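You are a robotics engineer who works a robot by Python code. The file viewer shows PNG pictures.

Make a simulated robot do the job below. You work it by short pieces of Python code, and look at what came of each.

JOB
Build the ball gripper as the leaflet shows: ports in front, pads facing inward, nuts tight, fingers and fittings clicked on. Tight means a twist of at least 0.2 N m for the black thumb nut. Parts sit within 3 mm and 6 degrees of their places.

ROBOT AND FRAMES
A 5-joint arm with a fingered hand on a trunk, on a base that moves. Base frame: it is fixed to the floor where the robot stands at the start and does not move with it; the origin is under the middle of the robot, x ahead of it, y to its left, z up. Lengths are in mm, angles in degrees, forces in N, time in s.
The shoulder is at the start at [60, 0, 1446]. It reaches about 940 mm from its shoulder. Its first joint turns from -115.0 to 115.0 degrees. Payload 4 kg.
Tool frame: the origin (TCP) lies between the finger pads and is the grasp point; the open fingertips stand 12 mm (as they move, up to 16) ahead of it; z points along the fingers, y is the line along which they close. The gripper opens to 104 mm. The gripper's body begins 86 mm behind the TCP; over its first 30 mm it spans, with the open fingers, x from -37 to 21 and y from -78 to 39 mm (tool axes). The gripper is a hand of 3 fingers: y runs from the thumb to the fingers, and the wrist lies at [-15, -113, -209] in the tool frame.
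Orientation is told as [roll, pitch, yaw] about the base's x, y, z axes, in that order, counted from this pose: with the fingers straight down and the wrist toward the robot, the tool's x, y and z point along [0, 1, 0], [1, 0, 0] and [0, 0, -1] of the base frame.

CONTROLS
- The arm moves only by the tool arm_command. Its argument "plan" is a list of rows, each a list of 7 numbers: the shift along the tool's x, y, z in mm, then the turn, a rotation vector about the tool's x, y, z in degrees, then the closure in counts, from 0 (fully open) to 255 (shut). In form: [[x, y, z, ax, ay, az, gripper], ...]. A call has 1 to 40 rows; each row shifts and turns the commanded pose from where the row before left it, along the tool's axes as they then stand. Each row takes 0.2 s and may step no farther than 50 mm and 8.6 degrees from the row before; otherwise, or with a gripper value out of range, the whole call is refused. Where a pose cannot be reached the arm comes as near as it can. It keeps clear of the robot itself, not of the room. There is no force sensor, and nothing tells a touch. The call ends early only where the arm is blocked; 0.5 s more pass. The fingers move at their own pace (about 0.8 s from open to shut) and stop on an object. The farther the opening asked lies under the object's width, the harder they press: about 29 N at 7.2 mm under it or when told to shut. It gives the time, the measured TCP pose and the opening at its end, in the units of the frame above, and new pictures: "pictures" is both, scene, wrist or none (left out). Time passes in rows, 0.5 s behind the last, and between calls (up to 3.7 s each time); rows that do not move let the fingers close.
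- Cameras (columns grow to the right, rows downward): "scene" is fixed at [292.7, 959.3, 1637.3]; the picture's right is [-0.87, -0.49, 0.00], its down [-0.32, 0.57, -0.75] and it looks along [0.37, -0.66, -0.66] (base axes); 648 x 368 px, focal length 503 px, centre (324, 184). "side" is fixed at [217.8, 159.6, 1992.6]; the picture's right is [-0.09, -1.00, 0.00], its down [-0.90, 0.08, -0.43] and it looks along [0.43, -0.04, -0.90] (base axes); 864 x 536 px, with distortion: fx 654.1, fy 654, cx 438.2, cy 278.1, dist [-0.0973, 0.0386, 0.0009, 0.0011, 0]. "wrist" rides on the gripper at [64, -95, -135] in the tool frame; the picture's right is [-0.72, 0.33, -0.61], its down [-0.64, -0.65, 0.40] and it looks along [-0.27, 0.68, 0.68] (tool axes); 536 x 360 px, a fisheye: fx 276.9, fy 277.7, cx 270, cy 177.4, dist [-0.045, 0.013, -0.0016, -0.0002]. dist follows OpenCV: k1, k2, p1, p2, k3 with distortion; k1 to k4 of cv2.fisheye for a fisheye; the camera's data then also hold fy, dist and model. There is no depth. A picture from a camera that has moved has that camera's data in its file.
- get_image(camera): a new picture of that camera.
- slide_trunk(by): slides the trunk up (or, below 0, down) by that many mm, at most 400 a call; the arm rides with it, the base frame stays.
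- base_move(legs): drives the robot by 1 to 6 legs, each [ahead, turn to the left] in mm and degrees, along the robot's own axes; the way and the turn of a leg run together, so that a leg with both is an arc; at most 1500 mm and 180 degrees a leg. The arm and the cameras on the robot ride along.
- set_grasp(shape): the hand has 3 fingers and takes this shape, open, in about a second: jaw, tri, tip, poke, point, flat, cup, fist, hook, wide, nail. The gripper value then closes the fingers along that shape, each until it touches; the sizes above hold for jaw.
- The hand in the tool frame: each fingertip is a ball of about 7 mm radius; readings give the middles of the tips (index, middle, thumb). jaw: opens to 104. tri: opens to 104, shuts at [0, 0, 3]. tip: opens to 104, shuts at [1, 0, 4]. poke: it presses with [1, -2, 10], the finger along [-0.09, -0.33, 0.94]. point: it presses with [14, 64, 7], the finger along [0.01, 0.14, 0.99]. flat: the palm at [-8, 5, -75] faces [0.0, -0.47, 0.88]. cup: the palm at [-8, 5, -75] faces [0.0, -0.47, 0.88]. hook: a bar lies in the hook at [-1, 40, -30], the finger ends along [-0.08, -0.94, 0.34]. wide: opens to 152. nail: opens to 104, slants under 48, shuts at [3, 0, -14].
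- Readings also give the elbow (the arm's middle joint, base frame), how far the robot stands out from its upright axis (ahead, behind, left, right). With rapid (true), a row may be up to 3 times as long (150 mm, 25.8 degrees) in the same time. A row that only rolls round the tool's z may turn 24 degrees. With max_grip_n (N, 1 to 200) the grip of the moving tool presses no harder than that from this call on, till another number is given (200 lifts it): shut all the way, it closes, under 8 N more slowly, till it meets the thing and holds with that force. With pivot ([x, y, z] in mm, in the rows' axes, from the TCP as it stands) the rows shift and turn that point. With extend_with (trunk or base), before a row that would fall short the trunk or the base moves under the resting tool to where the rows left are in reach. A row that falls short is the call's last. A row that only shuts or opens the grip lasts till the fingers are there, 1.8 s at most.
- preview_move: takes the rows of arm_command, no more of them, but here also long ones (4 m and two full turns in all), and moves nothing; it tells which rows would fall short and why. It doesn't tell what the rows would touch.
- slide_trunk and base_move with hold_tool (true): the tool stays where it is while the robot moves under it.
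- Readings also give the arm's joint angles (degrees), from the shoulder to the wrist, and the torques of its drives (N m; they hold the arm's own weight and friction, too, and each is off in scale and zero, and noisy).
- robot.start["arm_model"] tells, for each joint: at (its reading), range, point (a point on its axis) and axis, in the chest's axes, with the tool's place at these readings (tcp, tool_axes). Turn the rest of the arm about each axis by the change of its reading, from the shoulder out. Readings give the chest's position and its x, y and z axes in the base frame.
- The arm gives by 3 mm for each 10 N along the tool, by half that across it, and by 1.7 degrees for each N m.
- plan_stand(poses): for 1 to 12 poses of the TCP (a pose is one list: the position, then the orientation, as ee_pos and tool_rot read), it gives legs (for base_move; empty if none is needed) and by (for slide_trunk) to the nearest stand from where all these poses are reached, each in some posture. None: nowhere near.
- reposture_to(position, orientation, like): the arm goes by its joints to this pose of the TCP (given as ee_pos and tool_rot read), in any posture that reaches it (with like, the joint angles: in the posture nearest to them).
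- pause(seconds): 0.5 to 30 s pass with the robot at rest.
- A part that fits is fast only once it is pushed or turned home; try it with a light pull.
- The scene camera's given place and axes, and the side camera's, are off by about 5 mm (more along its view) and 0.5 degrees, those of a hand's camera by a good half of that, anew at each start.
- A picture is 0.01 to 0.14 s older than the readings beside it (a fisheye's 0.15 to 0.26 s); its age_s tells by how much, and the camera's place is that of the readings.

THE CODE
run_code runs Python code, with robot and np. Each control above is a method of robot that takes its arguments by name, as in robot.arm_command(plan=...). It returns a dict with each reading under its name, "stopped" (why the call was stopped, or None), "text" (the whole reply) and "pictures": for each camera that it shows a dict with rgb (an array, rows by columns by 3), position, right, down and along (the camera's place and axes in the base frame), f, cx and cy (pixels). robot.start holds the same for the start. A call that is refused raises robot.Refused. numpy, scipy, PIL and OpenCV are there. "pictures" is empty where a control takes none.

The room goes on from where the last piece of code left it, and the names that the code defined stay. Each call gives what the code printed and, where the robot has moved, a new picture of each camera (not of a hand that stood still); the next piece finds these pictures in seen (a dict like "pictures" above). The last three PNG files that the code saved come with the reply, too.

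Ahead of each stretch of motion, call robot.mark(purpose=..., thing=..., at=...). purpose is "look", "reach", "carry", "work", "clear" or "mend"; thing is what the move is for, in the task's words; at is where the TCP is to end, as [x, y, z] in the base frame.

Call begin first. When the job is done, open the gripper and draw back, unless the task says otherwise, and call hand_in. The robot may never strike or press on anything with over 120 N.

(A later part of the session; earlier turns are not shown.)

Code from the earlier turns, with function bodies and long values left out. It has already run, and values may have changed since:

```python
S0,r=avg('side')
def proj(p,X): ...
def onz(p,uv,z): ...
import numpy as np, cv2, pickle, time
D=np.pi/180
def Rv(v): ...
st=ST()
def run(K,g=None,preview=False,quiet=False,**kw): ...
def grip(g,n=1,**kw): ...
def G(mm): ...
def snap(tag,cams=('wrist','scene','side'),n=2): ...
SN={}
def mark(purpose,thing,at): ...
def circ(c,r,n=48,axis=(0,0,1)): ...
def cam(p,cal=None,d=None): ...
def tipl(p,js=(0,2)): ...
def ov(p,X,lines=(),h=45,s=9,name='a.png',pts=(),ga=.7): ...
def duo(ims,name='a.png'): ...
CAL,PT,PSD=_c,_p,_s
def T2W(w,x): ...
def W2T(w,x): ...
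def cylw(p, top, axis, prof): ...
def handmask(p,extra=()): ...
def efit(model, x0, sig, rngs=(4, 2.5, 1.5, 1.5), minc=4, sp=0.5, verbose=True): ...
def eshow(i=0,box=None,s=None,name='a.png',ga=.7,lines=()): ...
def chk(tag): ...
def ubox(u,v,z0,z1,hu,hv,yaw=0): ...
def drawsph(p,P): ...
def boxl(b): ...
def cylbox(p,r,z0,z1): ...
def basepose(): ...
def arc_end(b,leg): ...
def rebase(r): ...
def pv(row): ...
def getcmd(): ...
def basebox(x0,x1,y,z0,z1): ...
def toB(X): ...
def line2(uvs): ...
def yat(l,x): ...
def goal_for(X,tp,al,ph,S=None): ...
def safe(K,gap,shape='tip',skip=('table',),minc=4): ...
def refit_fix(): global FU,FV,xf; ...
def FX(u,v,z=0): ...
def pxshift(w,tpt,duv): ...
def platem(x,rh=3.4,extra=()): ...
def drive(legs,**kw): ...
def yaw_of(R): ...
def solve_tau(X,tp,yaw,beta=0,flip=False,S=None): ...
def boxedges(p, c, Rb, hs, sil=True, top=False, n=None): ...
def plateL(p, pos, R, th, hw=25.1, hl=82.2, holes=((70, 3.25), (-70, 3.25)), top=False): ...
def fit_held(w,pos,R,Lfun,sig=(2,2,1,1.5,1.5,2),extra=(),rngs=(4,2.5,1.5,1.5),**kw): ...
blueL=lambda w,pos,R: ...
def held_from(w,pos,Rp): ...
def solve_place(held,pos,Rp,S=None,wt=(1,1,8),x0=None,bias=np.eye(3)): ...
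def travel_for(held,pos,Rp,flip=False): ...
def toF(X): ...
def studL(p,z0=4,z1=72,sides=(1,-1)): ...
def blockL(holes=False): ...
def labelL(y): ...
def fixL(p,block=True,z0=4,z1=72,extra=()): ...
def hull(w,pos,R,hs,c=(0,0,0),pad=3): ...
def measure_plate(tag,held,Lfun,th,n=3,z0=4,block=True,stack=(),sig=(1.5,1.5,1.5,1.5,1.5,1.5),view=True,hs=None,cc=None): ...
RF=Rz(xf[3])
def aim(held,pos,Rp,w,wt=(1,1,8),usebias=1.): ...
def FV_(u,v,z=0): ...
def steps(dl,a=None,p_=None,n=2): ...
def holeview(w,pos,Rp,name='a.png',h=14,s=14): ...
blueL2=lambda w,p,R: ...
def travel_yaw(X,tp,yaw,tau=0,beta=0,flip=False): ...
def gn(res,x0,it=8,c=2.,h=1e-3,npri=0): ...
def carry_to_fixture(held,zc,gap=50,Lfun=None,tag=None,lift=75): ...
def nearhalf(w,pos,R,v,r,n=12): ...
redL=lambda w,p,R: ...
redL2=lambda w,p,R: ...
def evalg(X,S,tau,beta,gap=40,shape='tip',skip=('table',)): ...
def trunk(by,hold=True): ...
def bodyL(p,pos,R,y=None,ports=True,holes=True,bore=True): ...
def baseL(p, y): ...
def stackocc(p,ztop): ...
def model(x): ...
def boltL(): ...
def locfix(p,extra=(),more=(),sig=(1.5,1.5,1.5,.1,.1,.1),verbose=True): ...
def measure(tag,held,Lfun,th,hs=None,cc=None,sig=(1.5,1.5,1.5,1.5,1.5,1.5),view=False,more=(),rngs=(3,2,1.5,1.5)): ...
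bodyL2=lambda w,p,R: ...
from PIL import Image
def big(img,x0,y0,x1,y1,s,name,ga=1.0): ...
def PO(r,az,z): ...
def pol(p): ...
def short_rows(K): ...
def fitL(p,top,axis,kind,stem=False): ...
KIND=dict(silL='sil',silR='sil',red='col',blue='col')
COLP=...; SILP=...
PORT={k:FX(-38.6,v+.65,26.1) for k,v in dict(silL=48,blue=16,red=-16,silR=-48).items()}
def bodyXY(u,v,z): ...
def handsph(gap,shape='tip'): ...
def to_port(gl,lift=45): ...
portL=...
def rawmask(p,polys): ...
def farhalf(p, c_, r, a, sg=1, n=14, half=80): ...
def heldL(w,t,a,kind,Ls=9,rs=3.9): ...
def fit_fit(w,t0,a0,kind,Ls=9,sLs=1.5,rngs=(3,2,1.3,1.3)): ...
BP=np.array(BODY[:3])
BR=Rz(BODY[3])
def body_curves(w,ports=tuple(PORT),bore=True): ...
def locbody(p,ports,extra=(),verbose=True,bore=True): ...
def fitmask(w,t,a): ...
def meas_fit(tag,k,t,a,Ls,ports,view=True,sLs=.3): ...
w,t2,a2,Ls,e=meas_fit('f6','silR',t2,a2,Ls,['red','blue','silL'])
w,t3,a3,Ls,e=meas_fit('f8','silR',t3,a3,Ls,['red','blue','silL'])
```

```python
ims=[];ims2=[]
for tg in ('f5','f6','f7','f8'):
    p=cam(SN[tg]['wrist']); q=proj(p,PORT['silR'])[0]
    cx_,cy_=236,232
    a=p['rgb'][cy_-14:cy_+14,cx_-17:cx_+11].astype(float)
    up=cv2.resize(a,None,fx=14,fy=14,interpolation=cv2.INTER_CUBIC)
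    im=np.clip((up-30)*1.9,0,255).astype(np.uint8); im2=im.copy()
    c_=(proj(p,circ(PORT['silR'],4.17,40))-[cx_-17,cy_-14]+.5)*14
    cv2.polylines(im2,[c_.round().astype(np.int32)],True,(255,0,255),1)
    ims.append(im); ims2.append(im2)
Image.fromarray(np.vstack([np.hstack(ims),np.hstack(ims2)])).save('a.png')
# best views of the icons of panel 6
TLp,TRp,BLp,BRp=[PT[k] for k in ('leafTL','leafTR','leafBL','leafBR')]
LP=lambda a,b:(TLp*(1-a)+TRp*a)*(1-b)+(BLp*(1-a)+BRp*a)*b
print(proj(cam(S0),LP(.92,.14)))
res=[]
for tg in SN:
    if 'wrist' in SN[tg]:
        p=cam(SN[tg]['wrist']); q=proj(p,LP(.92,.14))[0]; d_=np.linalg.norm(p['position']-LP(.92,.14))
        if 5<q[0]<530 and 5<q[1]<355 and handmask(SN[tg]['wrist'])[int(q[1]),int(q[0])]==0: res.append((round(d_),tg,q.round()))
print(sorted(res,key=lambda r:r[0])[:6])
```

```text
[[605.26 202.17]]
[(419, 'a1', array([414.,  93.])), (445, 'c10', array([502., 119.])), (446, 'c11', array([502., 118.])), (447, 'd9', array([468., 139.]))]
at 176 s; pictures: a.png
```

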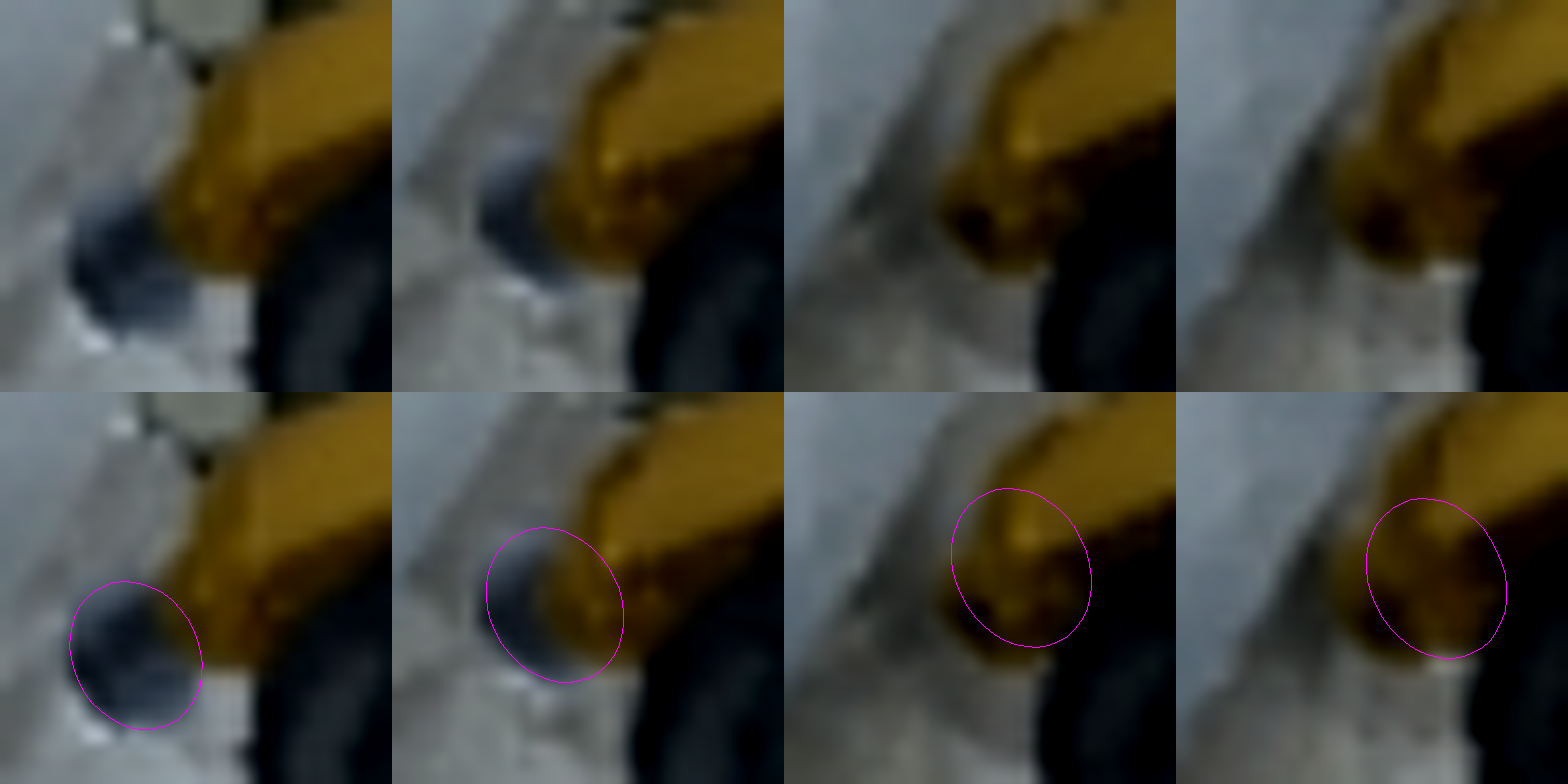

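```python
for tg,t_,a_ in (('f6',t2,a2),('f7',t2,a2),('f8',t3,a3)):
    w=cam(SN[tg]['wrist']); tt,aa,L_=fit_fit(w,np.r_[t_[:2],-4.4],a_,'sil',5.7,.05); tip_=T2W(w,tt+aa*(23+L_))
    print(tg,tt,aa,'tip-port',toF(tip_)-toF(PORT['silR']))
mark('mend','right silencer fitting',st.cp+[0,0,-3])
run(steps([(0,0,4),(0,0,8.5)],n=2))
w,t3,a3,Ls,e=meas_fit('f9','silR',np.r_[t3[:2],-4.6],a3,5.7,['red','blue','silL'],sLs=.05)
```

```text
efit [-0.04  0.02 -0.2   3.31  2.07  0.  ] sd [0.23 0.37 0.46 0.5  0.43 0.05] n 56 med|e| 0.27
f6 [ 3.93  2.12 -4.6 ] [ 0.04 -0.04  1.  ] tip-port [0.62 1.72 6.94]
efit [-0.44  1.61 -0.41  5.46  1.85  0.01] sd [0.22 0.36 0.46 0.56 0.48 0.05] n 60 med|e| 0.35
f7 [ 3.53  3.7  -4.81] [ 0.03 -0.08  1.  ] tip-port [ 0.14  1.29 -0.14]
efit [-0.12  0.24 -0.38  2.74  2.5   0.01] sd [0.23 0.37 0.46 0.68 0.5  0.05] n 61 med|e| 0.50
f8 [ 3.13  5.82 -4.78] [ 0.12 -0.14  0.98] tip-port [ 2.88  0.45 -1.5 ]
t 177.6 stop=None p [538.2  38.1 883.7] uvz [510.31 175.21 883.7 ] err(uvz) [ 0.45  0.57 -0.38] erot [0.1  0.06 0.12] gap 4.2
   al,ph,psi,off [  36.9    -0.16 -102.02   -0.01] S [ 477.2   534.48 1444.01] head -10.3 q [ 91.8  85.  116.6 -58.6  -0.1] tq [ -0.88 -14.11   0.89  -0.72   0.08] tips [[0.7, 11.5, 4.2], [-8.8, -4.2, -47.6], [-0.7, -5.7, 3.3]]
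efit [-1.71  0.73 -0.23  2.5   6.79  0.  ] sd [0.23 0.38 0.46 0.62 0.55 0.05] n 46 med|e| 0.41
efit [-1.2   3.13  0.63 -0.19 -0.24 -0.2 ] sd [0.04 0.06 0.1  0.05 0.07 0.03] n 288 med|e| 0.19
in tool [ 1.53  6.31 -4.83] [ 0.19 -0.14  0.97] 5.702857296956071 
tip-port [1.86 2.21 1.3 ] axis [ 0.19  0.15 -0.97] top-port [-3.48 -2.02 29.19] true-cmd [-1.52  3.28  0.24] tq6 -0.72
at 178 s; pictures: scene, wrist, side, a.png
```

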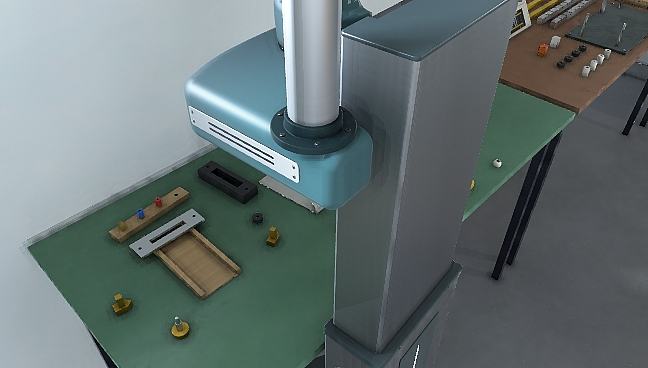

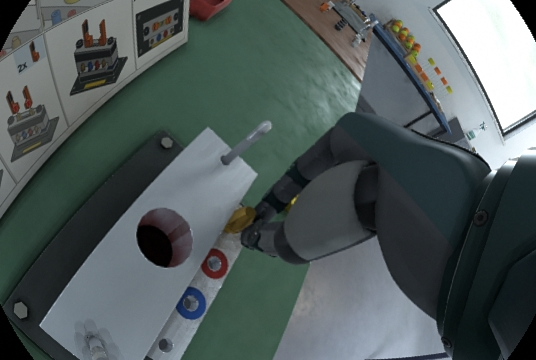

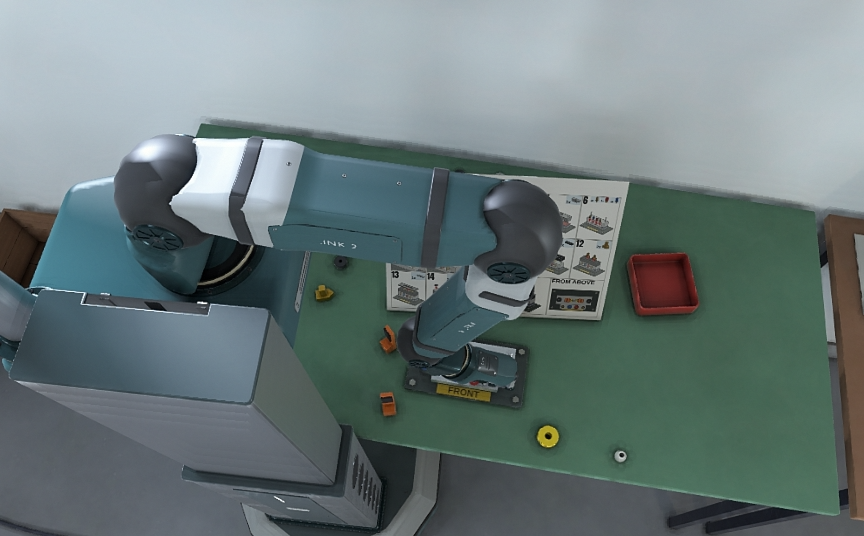

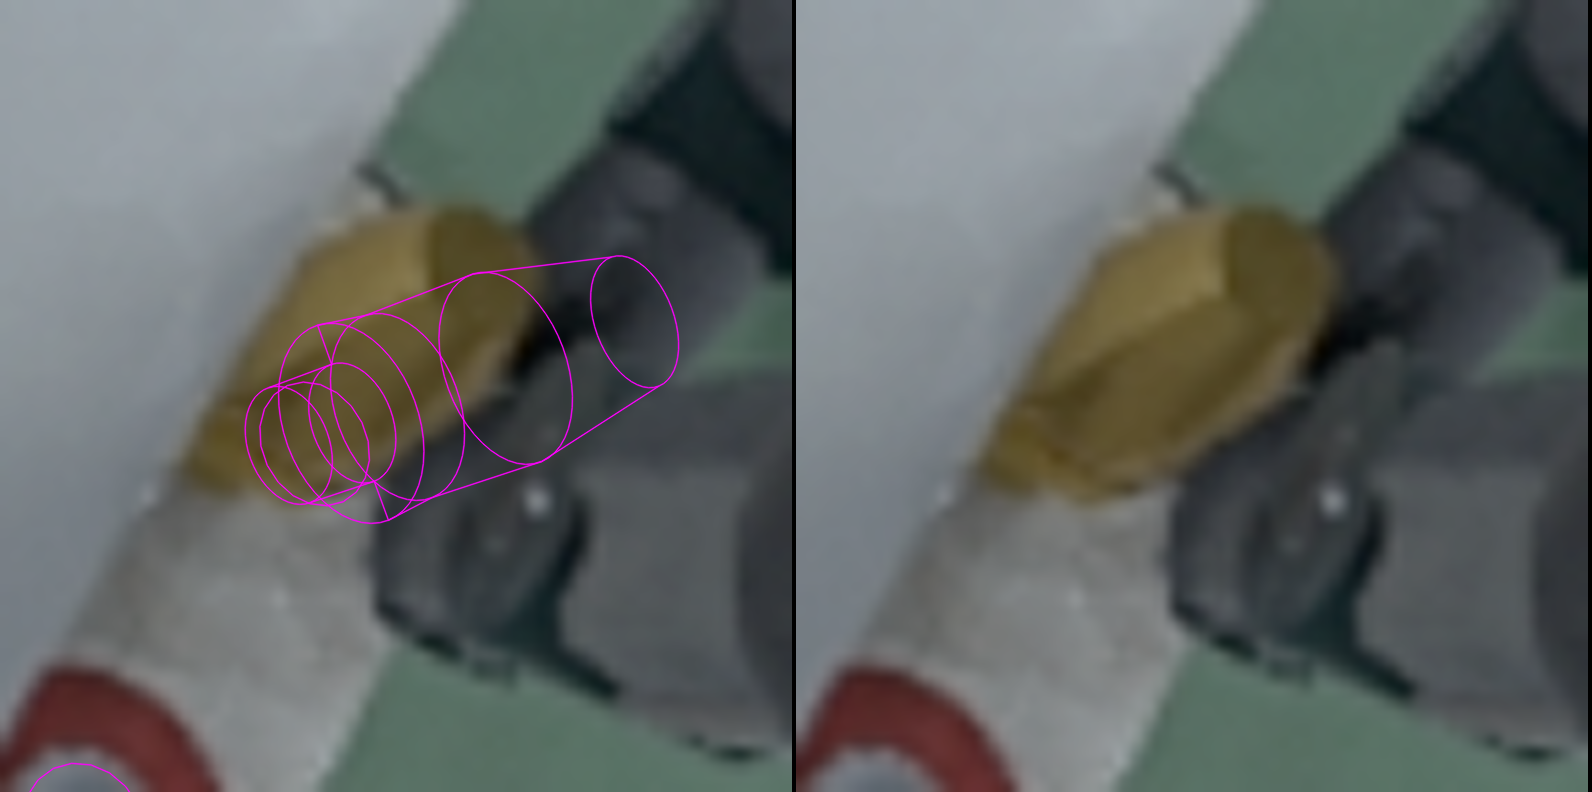

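```python
s=snap('f9',n=6); p=s['wrist']; w=cam(p)
SILM=np.array([(222,228),(226,205),(245,200),(258,210),(250,235),(228,238)])
w=locbody(p,['red','blue','silL'],[SILM])
print('hand in fixture',toF(w['tp'])-toF(PORT['silR']),[ (toF(T2W(w,t))-toF(PORT['silR'])).round(1) for t in st.tips[[0,2]]])
def silW(p,top,a,Ls=5.7):
    return fitL(p,top,a,'sil')+[farhalf(p,top+a*(23+Ls),3.9,a,half=80),farhalf(p,top+a*19,6,a,half=60)]
q_=proj(w,T2W(w,t3+a3*18))[0]
print(q_)
uvtop=np.array([1272-796,265])/11+q_-36; uvbot=np.array([1045-796,440])/11+q_-36
for z in (28,29.5,31): print(z,'top',toF(onz(w,uvtop,PORT['silR'][2]+z))-toF(PORT['silR']),'bot',toF(onz(w,uvbot,PORT['silR'][2]+z-28.7))-toF(PORT['silR']))
top0=onz(w,uvtop,PORT['silR'][2]+29.5)
m=rawmask(w,[np.array([(380,600),(375,500),(440,440),(520,380),(545,300),(800,300),(800,790),(500,790)])/11+q_-36, hull(w,BP,BR,[25,82,18],(0,0,-18),pad=.3)])
x=efit(lambda x:[(w,silW(w,top0+x[:3],Rv(np.r_[x[3:],0]*D)@[0,0,-1]),m)],np.zeros(5),[2,2,1,5,5],rngs=(3,2,1.3,1.3),minc=2.5)
top=top0+x[:3]; aw=Rv(np.r_[x[3:],0]*D)@[0,0,-1]
print('top',toF(top)-toF(PORT['silR']),'bot',toF(top+aw*28.7)-toF(PORT['silR']))
duo([eshow(0,box=(210,190,280,260),s=11,name=None),ov(w,top+aw*14,cylw(w,top,aw,SILP+[(23,3.9),(28.7,3.9)])+tipl(w)+portL(w),h=35,s=11,name=None)])
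big(s['side']['rgb'],400,320,540,410,10,'b.png',.7)
```

```text
efit [-1.19  3.11  0.61 -0.19 -0.25 -0.19] sd [0.04 0.06 0.1  0.05 0.07 0.03] n 281 med|e| 0.20
hand in fixture [-5.29  4.2  24.32] [array([-4. , -7.3, 20.1]), array([-6.3,  9.9, 21. ])]
[243.83 224.08]
28 top [ 5.38  1.37 28.  ] bot [ 2.69  2.3  -0.7 ]
29.5 top [ 5.9   2.52 29.5 ] bot [3.15 3.24 0.8 ]
31 top [ 6.43  3.68 31.  ] bot [3.6  4.18 2.3 ]
efit [1.02 1.14 1.13 4.14 1.12] sd [0.43 0.53 0.8  0.54 0.66] n 63 med|e| 0.29
top [ 6.6   3.89 30.63] bot [5.53 5.74 2.01]
at 178 s; pictures: a.png, b.png
```

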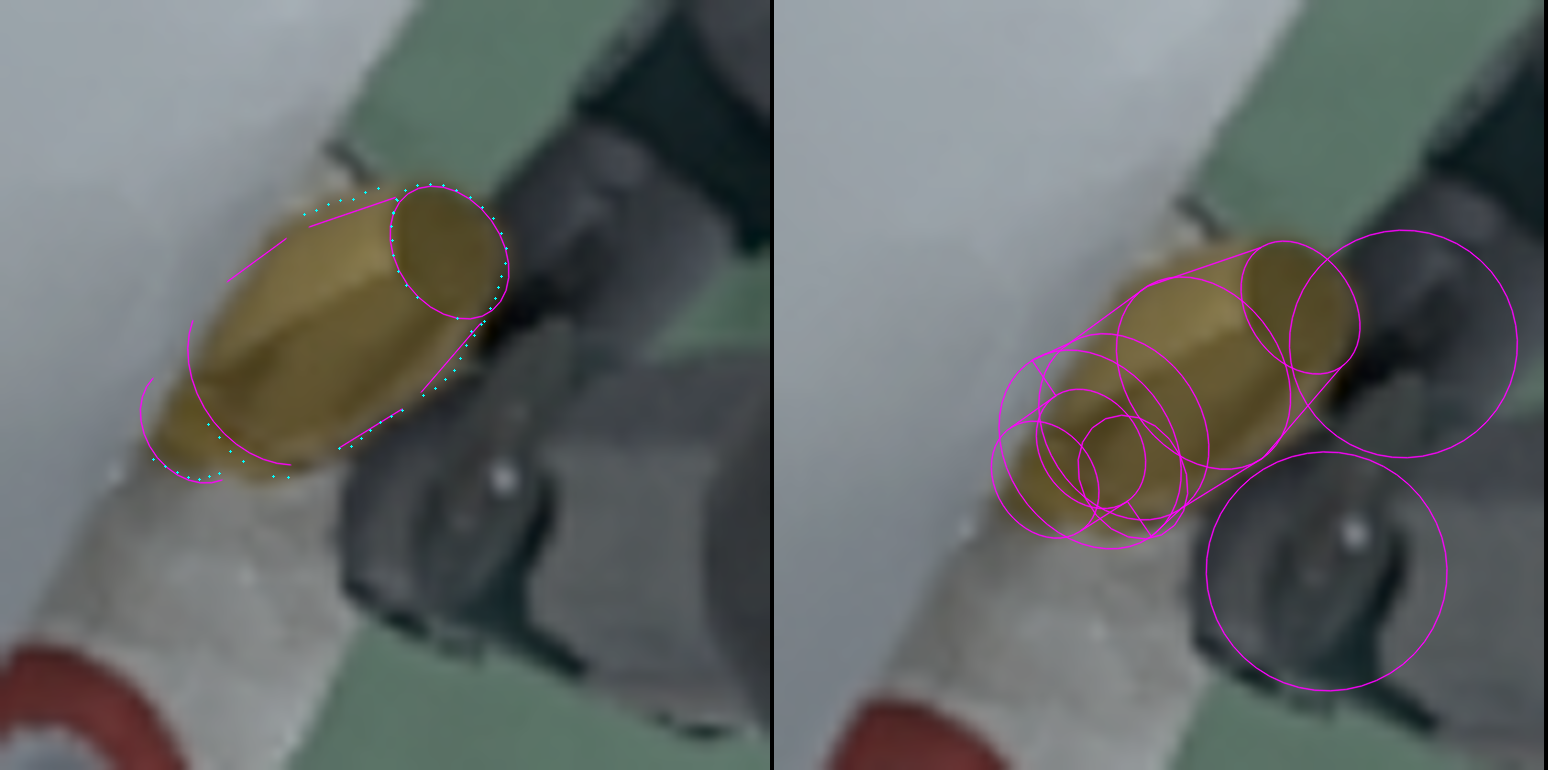

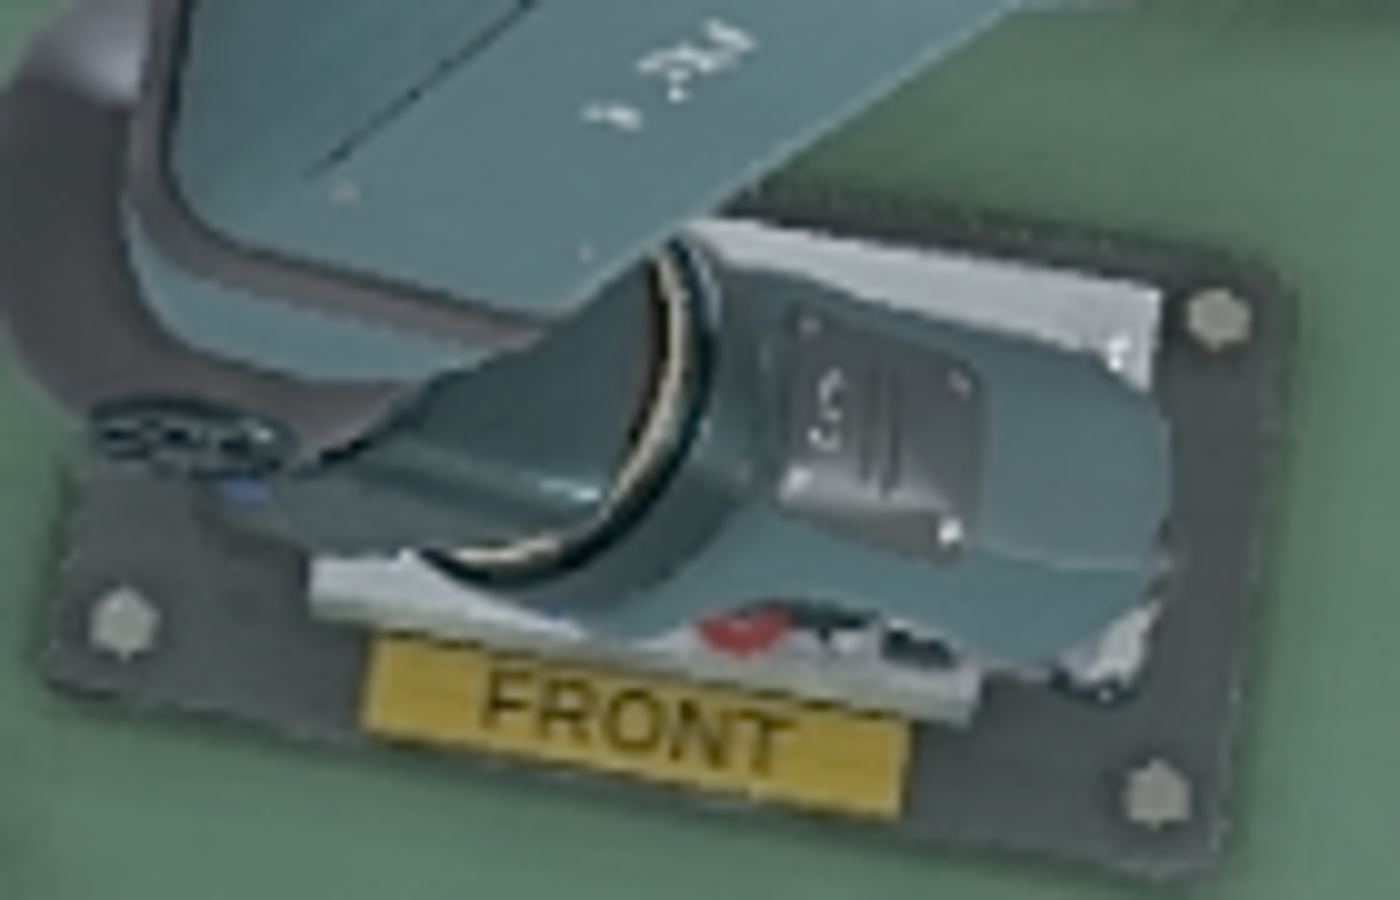

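```python
mark('mend','right silencer fitting',st.cp+FV_(10,0,3))
K=steps([(0,0,-2),(0,0,-3.2),(0,0,-3.2),(0,0,-3.2),(0,0,-3.2),(0.8,0,-3.2),(1.6,0,-3.2)],n=2)
run(K,g=[255,255,255,G(3),G(7),G(10.5),G(10.5),G(10.5),G(10.5)],max_grip_n=8)
s=snap('f10',('wrist',),n=4); p=s['wrist']; w=locbody(p,['red','blue','silL'],[SILM])
print('hand in fixture',toF(w['tp'])-toF(PORT['silR']))
Xc=PORT['silR']+FV_(5,3,14)
duo([ov(w,Xc,portL(w)+cylw(w,PORT['silR']+FV_(5.5,5,28.7),[0,0,-1],SILP+[(23,3.9),(28.7,3.9)]),h=35,s=11,name=None),ov(w,Xc,[],h=35,s=11,name=None)])
```

```text
t 180.0 stop=None p [539.1  38.6 881. ] uvz [511.05 175.92 881.  ] err(uvz) [-0.41  1.28  0.12] erot [ 0.   -0.07 -0.04] gap 8.5
   al,ph,psi,off [  37.     -0.16 -102.      0.12] S [ 477.32  534.41 1444.  ] head -10.3 q [ 91.6  85.5 115.9 -58.4   0.1] tq [ -0.34 -14.6    0.82  -0.59   0.06] tips [[0.6, 12.2, 3.7], [-8.9, -2.5, -47.5], [1.1, -13.9, 3.5]]
efit [-0.7   1.04 -0.08 -0.13 -0.24 -0.18] sd [0.04 0.06 0.1  0.05 0.07 0.03] n 282 med|e| 0.23
hand in fixture [-3.55  3.04 20.93]
at 180 s; pictures: scene, wrist, side, a.png
```

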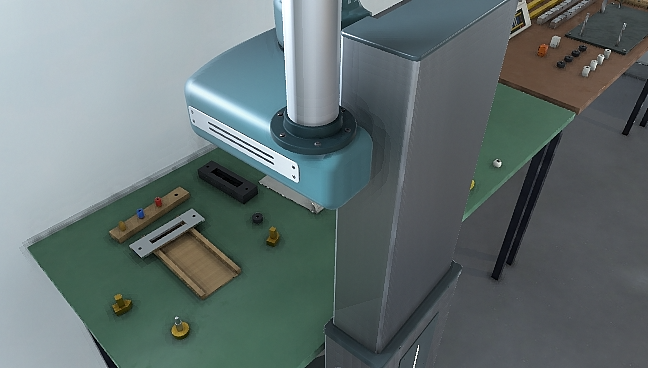

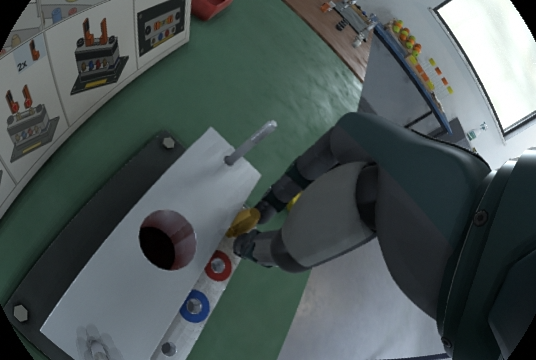

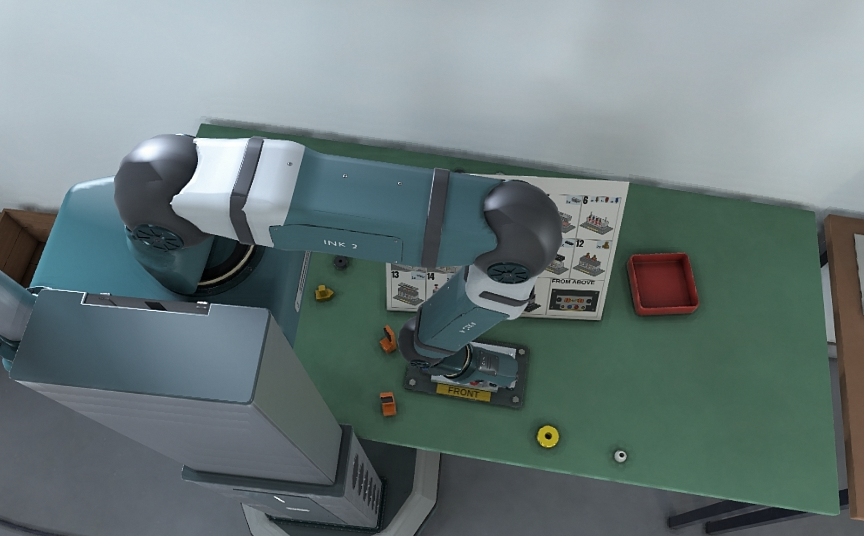

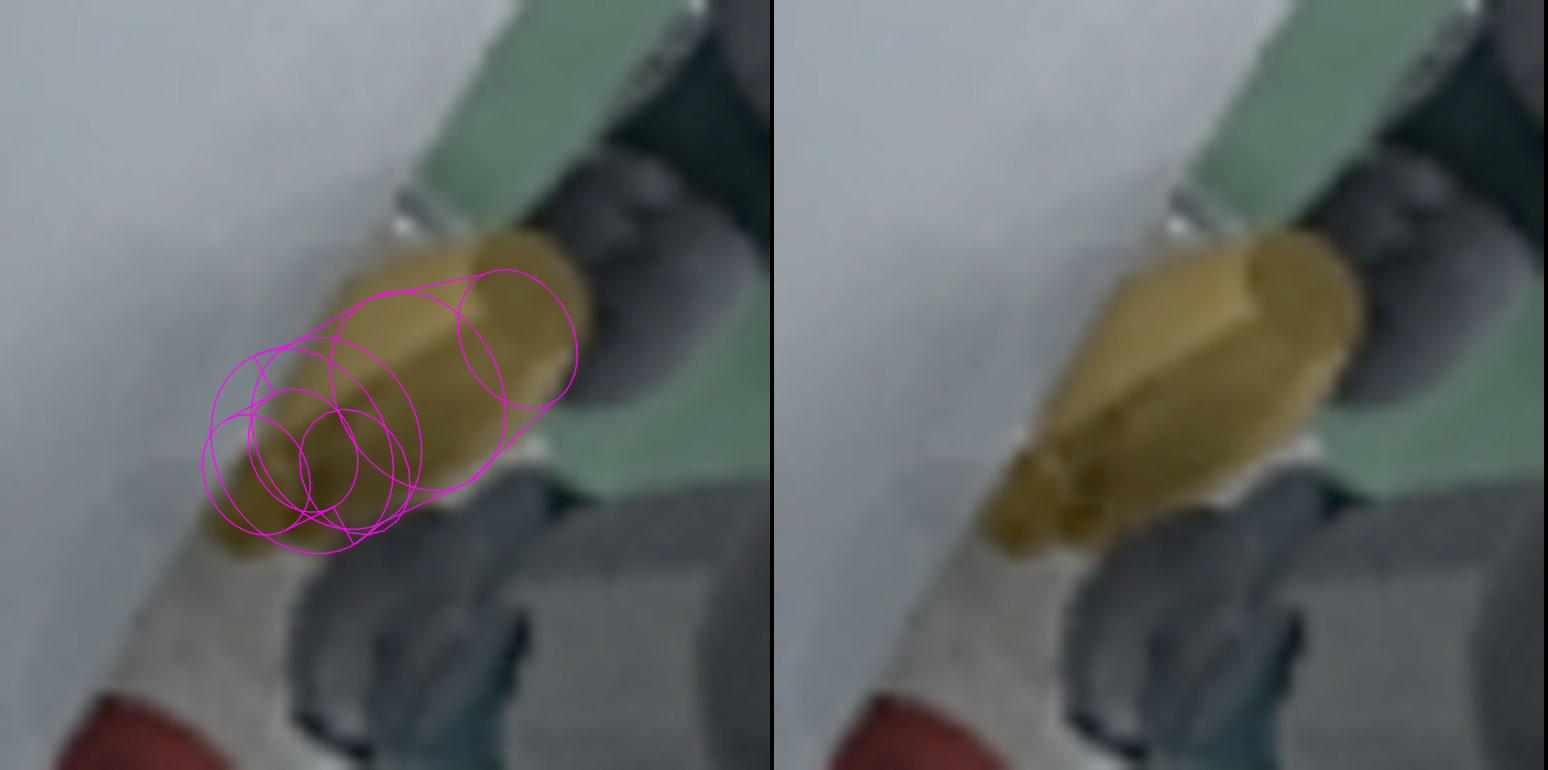

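```python
K=steps([(1,1.5,.8),(3,2.6,2),(5.5,3,3.5),(7.3,3,4.8),(8.3,3,5.5)],n=2)
run(K,g=[G(10.5),G(10.5),G(16),G(16),G(16),G(16),G(16)])
s=snap('f11',('wrist',),n=4); p=s['wrist']; w=locbody(p,['red','blue','silL'],[SILM])
print('hand in fixture',toF(w['tp'])-toF(PORT['silR']))
duo([ov(w,Xc,portL(w)+cylw(w,PORT['silR']+FV_(5.5,5,28.7),[0,0,-1],SILP+[(23,3.9),(28.7,3.9)])+tipl(w),h=35,s=11,name=None),ov(w,Xc,[],h=35,s=11,name=None)])
```

```text
t 181.7 stop=None p [548.2  39.9 887.4] uvz [519.51 179.52 887.4 ] err(uvz) [-0.25  1.87  1.02] erot [ 0.11 -0.07  0.01] gap 12.3
   al,ph,psi,off [  36.9    -0.16 -100.6     0.12] S [ 477.23  534.38 1444.  ] head -10.3 q [ 90.3  84.7 117.3 -58.9  -0.1] tq [ -0.41 -14.42   0.53  -0.6    0.05] tips [[0.3, 15.2, 4.1], [-8.9, -2.5, -47.5], [-0.4, -15.1, 3.9]]
efit [-1.29  1.67 -0.74 -0.17 -0.27 -0.07] sd [0.05 0.06 0.11 0.05 0.07 0.04] n 262 med|e| 0.26
hand in fixture [ 4.19  7.08 26.67]
at 182 s; pictures: scene, wrist, side, a.png
```

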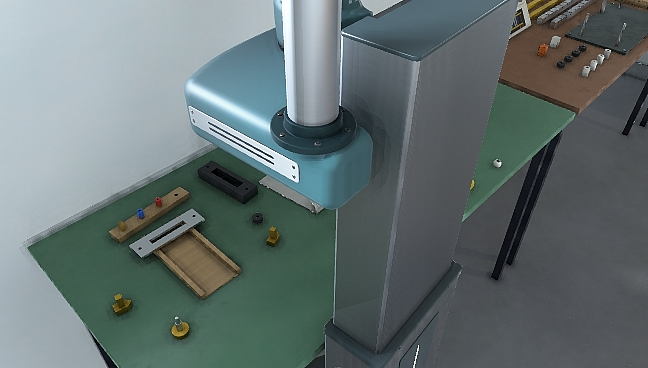

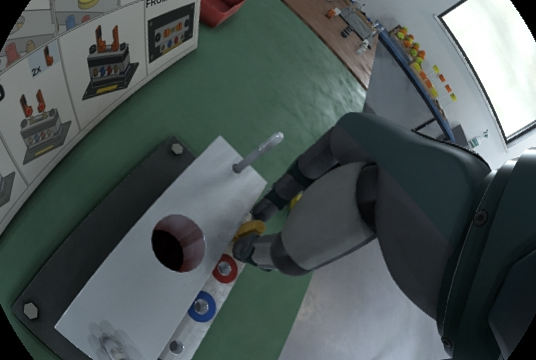

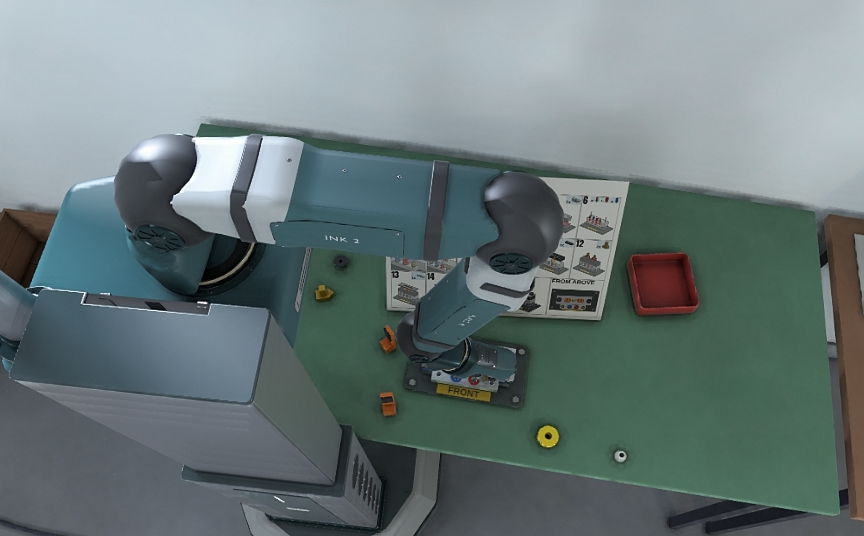

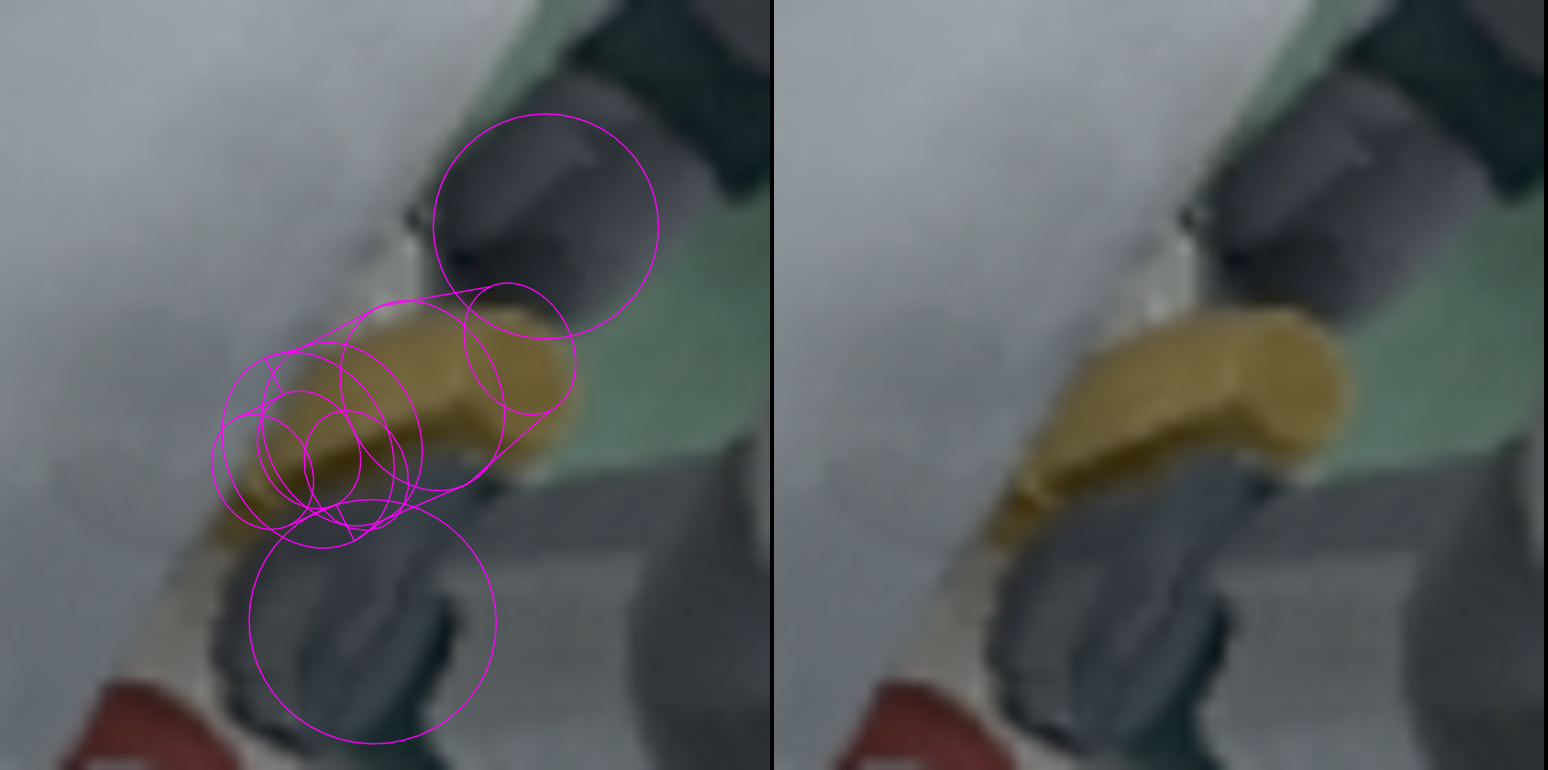

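```python
q_=proj(w,Xc)[0]; uvtop=np.array([1290-774,378])/11+q_-35-.5+.5
top=onz(w,uvtop,PORT['silR'][2]+28.7); print('top',toF(top)-toF(PORT['silR']),'in tool',W2T(w,top))
off=toF(top)-toF(PORT['silR'])
grip(255,max_grip_n=6)
s=snap('f12',('wrist',),n=3); p=s['wrist']; w=locbody(p,['red','blue','silL'],[SILM])
print('hand in fixture',toF(w['tp'])-toF(PORT['silR']))
duo([ov(w,Xc,portL(w)+cylw(w,top,[0,0,-1],SILP+[(23,3.9),(28.7,3.9)])+tipl(w),h=35,s=11,name=None),ov(w,Xc,[],h=35,s=11,name=None)])
```

```text
top [ 3.59  6.73 28.7 ] in tool [-0.61  0.3  -2.03]
t 182.8 stop=None p [548.3  39.9 887.4] uvz [519.6  179.54 887.4 ] err(uvz) [-0.16  1.9   1.02] erot [ 0.11 -0.07  0.01] gap 5.3
   al,ph,psi,off [  36.9    -0.16 -100.6     0.12] S [ 477.32  534.4  1444.  ] head -10.3 q [ 90.3  84.7 117.3 -58.9  -0.1] tq [ -0.2  -14.27   0.62  -0.63   0.01] tips [[1.4, 11.2, 4.3], [-8.8, -3.1, -51.4], [0.0, -12.3, 3.4]]
efit [-1.35  1.66 -0.88 -0.16 -0.3  -0.09] sd [0.05 0.06 0.1  0.05 0.07 0.04] n 264 med|e| 0.20
hand in fixture [ 4.23  7.08 26.54]
at 183 s; pictures: scene, wrist, side, a.png
```

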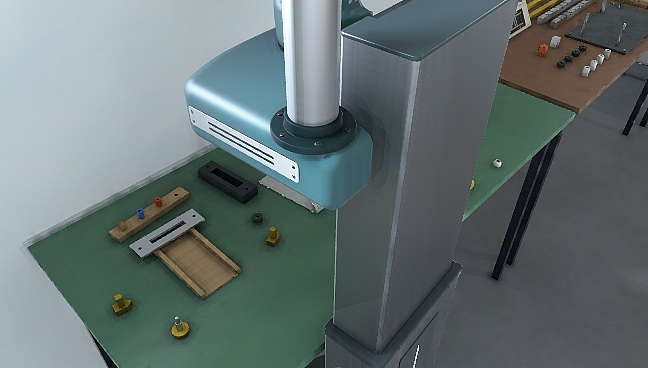

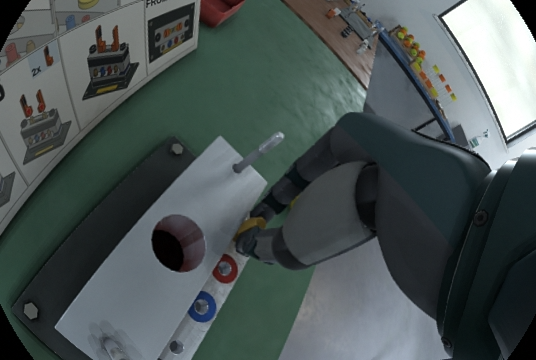

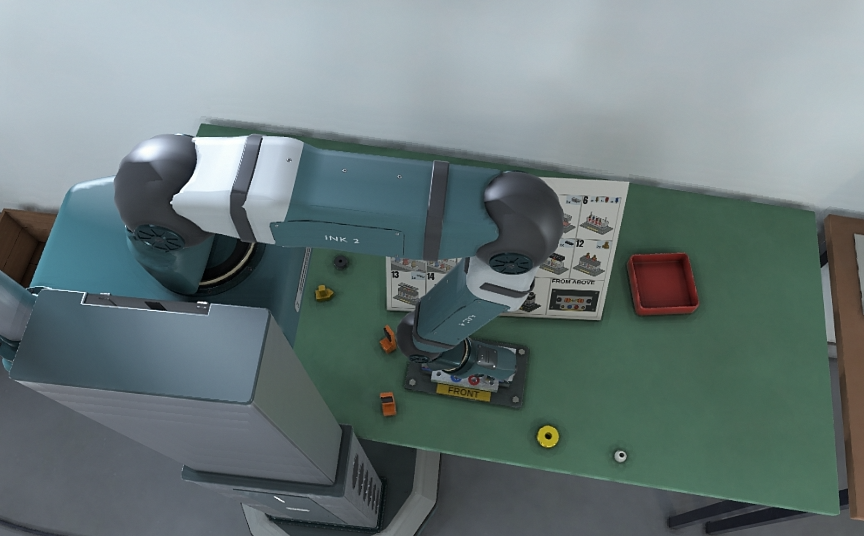

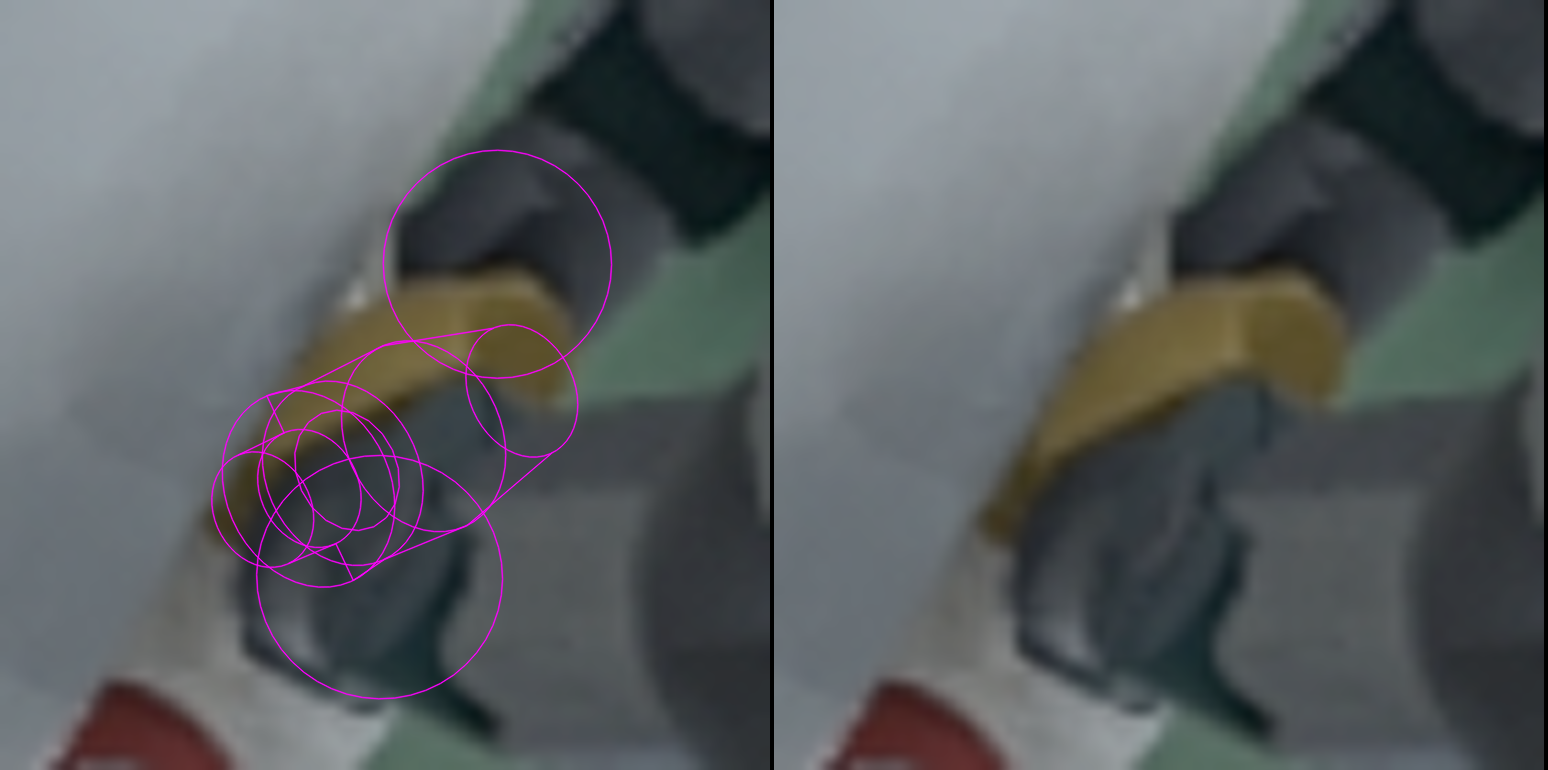

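```python
K=steps([(0,0,2.5),(-1.5,-1.5,4.2),(-4,-4.5,4.2),(-5.8,-6,4.2)],n=2)
run(K)
s=snap('f13',('wrist',),n=4); p=s['wrist']; w=locbody(p,['red','blue','silL'],[SILM])
print('hand in fixture',toF(w['tp'])-toF(PORT['silR']))
Xc=PORT['silR']+FV_(0,0,14)
zt=w['tp'][2]+2.1-PORT['silR'][2]
duo([ov(w,Xc,portL(w)+cylw(w,PORT['silR']+FV_(0,0,zt),[0,0,-1],SILP+[(23,3.9),(28.7,3.9)]),h=30,s=13,name=None),ov(w,Xc,[],h=30,s=13,name=None)])
```

```text
t 184.2 stop=None p [541.5  34.8 891.2] uvz [514.34 172.87 891.2 ] err(uvz) [0.38 1.22 0.62] erot [0.1  0.03 0.1 ] gap 5.3
   al,ph,psi,off [  36.9    -0.15 -101.41   -0.02] S [ 477.25  534.28 1444.  ] head -10.3 q [ 91.2  83.6 117.3 -57.8  -0.2] tq [ -0.45 -14.67   0.83  -0.67   0.04] tips [[1.4, 11.2, 4.3], [-9.4, -2.4, -57.5], [0.5, -11.6, 3.4]]
efit [-1.51  1.38  0.22 -0.15 -0.25 -0.04] sd [0.05 0.06 0.11 0.06 0.07 0.04] n 275 med|e| 0.20
hand in fixture [-1.12  0.1  31.44]
at 184 s; pictures: scene, wrist, side, a.png
```

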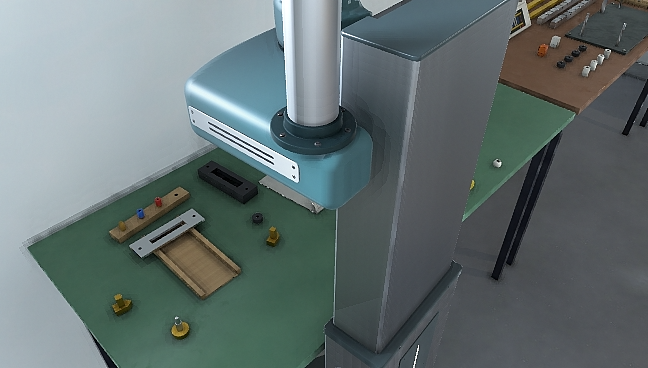

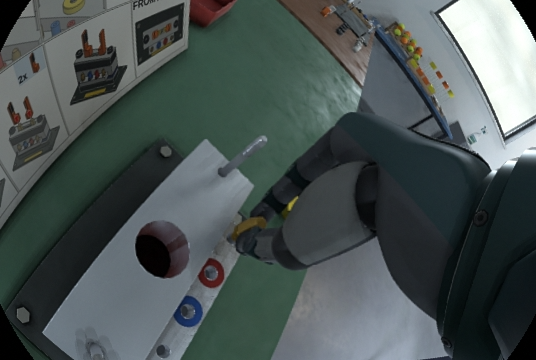

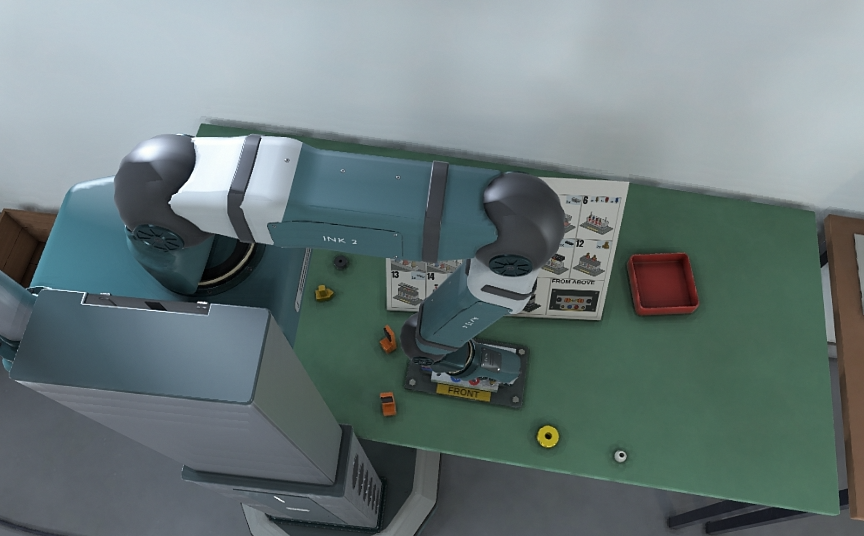

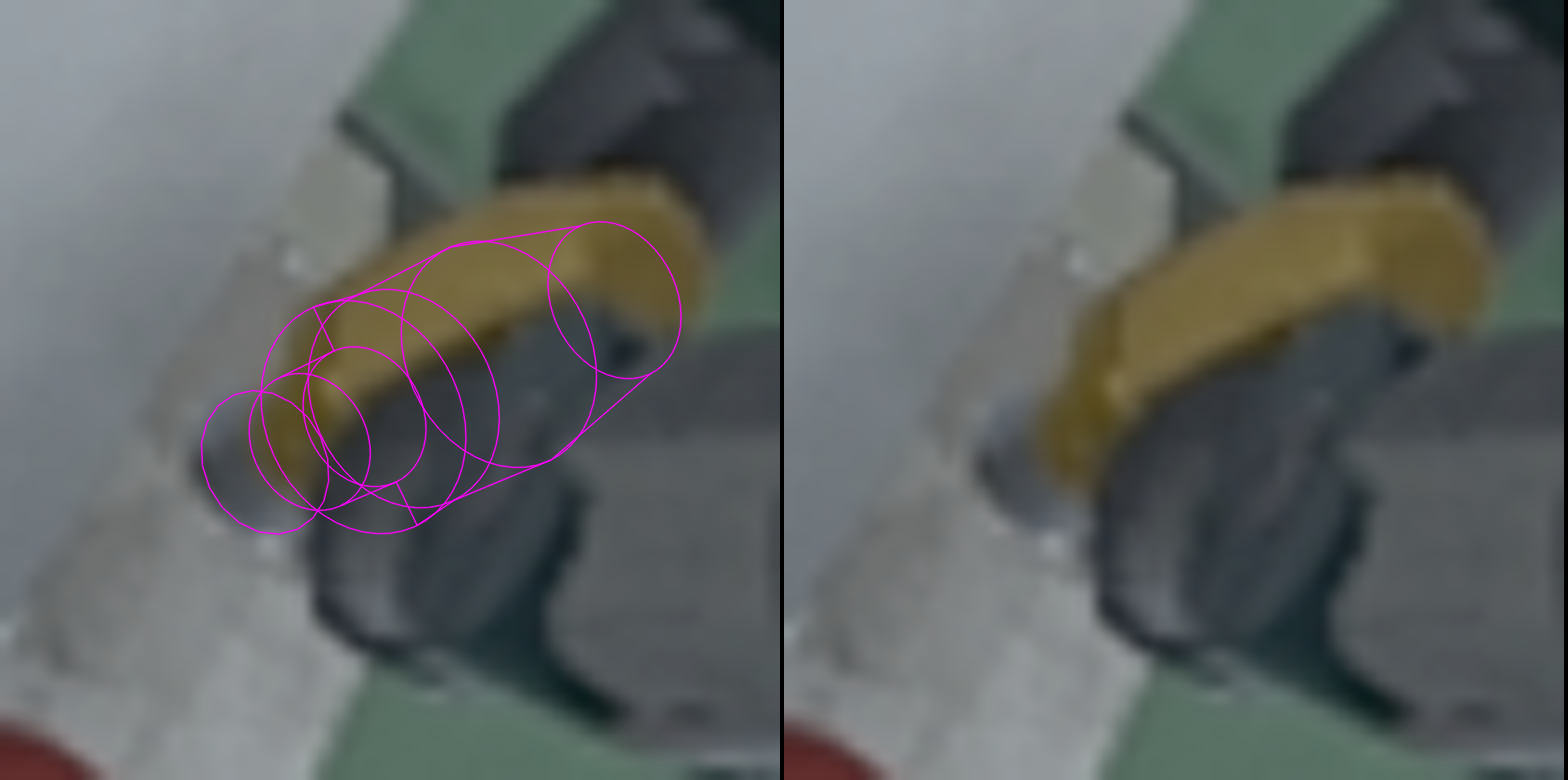

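```python
def look_fit(tag,k,ports,zt_off=None,h=30,s_=13):
    s=snap(tag,('wrist',),n=4); p=s['wrist']; Xc=PORT[k]+FV_(0,0,14)
    msk=cv2.convexHull(proj(cam(p),np.vstack([circ(PORT[k],9),circ(PORT[k]+[0,0,36],10)])).astype(np.float32))[:,0]
    w=locbody(p,ports,[msk],verbose=False)
    print('hand rel port',toF(w['tp'])-toF(PORT[k]),'true-cmd',toF(w['tp'])-toF(st.cp),'tq6',st.tq[5])
    H={'sil':23,'col':20.5}[KIND[k]]
    zt=H if zt_off is None else w['tp'][2]+zt_off-PORT[k][2]
    duo([ov(w,Xc,[circ(PORT[k],4.17)]+cylw(w,PORT[k]+FV_(0,0,zt),[0,0,-1],(SILP if KIND[k]=='sil' else COLP)+([(H,3.7),(H+5.7,3.7)] if zt_off is not None else [])),h=h,s=s_,name=None),ov(w,Xc,[],h=h,s=s_,name=None)])
    return w
run(steps([(0,0,-2.5),(0,0,-5),(0,0,-7.5)],n=2))
w=look_fit('f14','silR',['red','blue','silL'],2.1)
```

```text
t 185.3 stop=None p [542.8  35.6 885.7] uvz [515.4  173.97 885.7 ] err(uvz) [1.43 2.33 2.62] erot [0.1  0.03 0.2 ] gap 5.2
   al,ph,psi,off [  36.9    -0.05 -101.18   -0.09] S [ 477.17  534.57 1444.11] head -10.3 q [ 91.   84.7 116.3 -57.9  -0.1] tq [ -0.34 -13.79   0.87  -0.25   0.05] tips [[1.4, 11.2, 4.3], [-9.4, -2.4, -57.5], [0.7, -11.3, 3.2]]
hand rel port [-0.24  1.17 25.18] true-cmd [-0.56  3.24  2.08] tq6 -0.25
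at 185 s; pictures: scene, wrist, side, a.png
```

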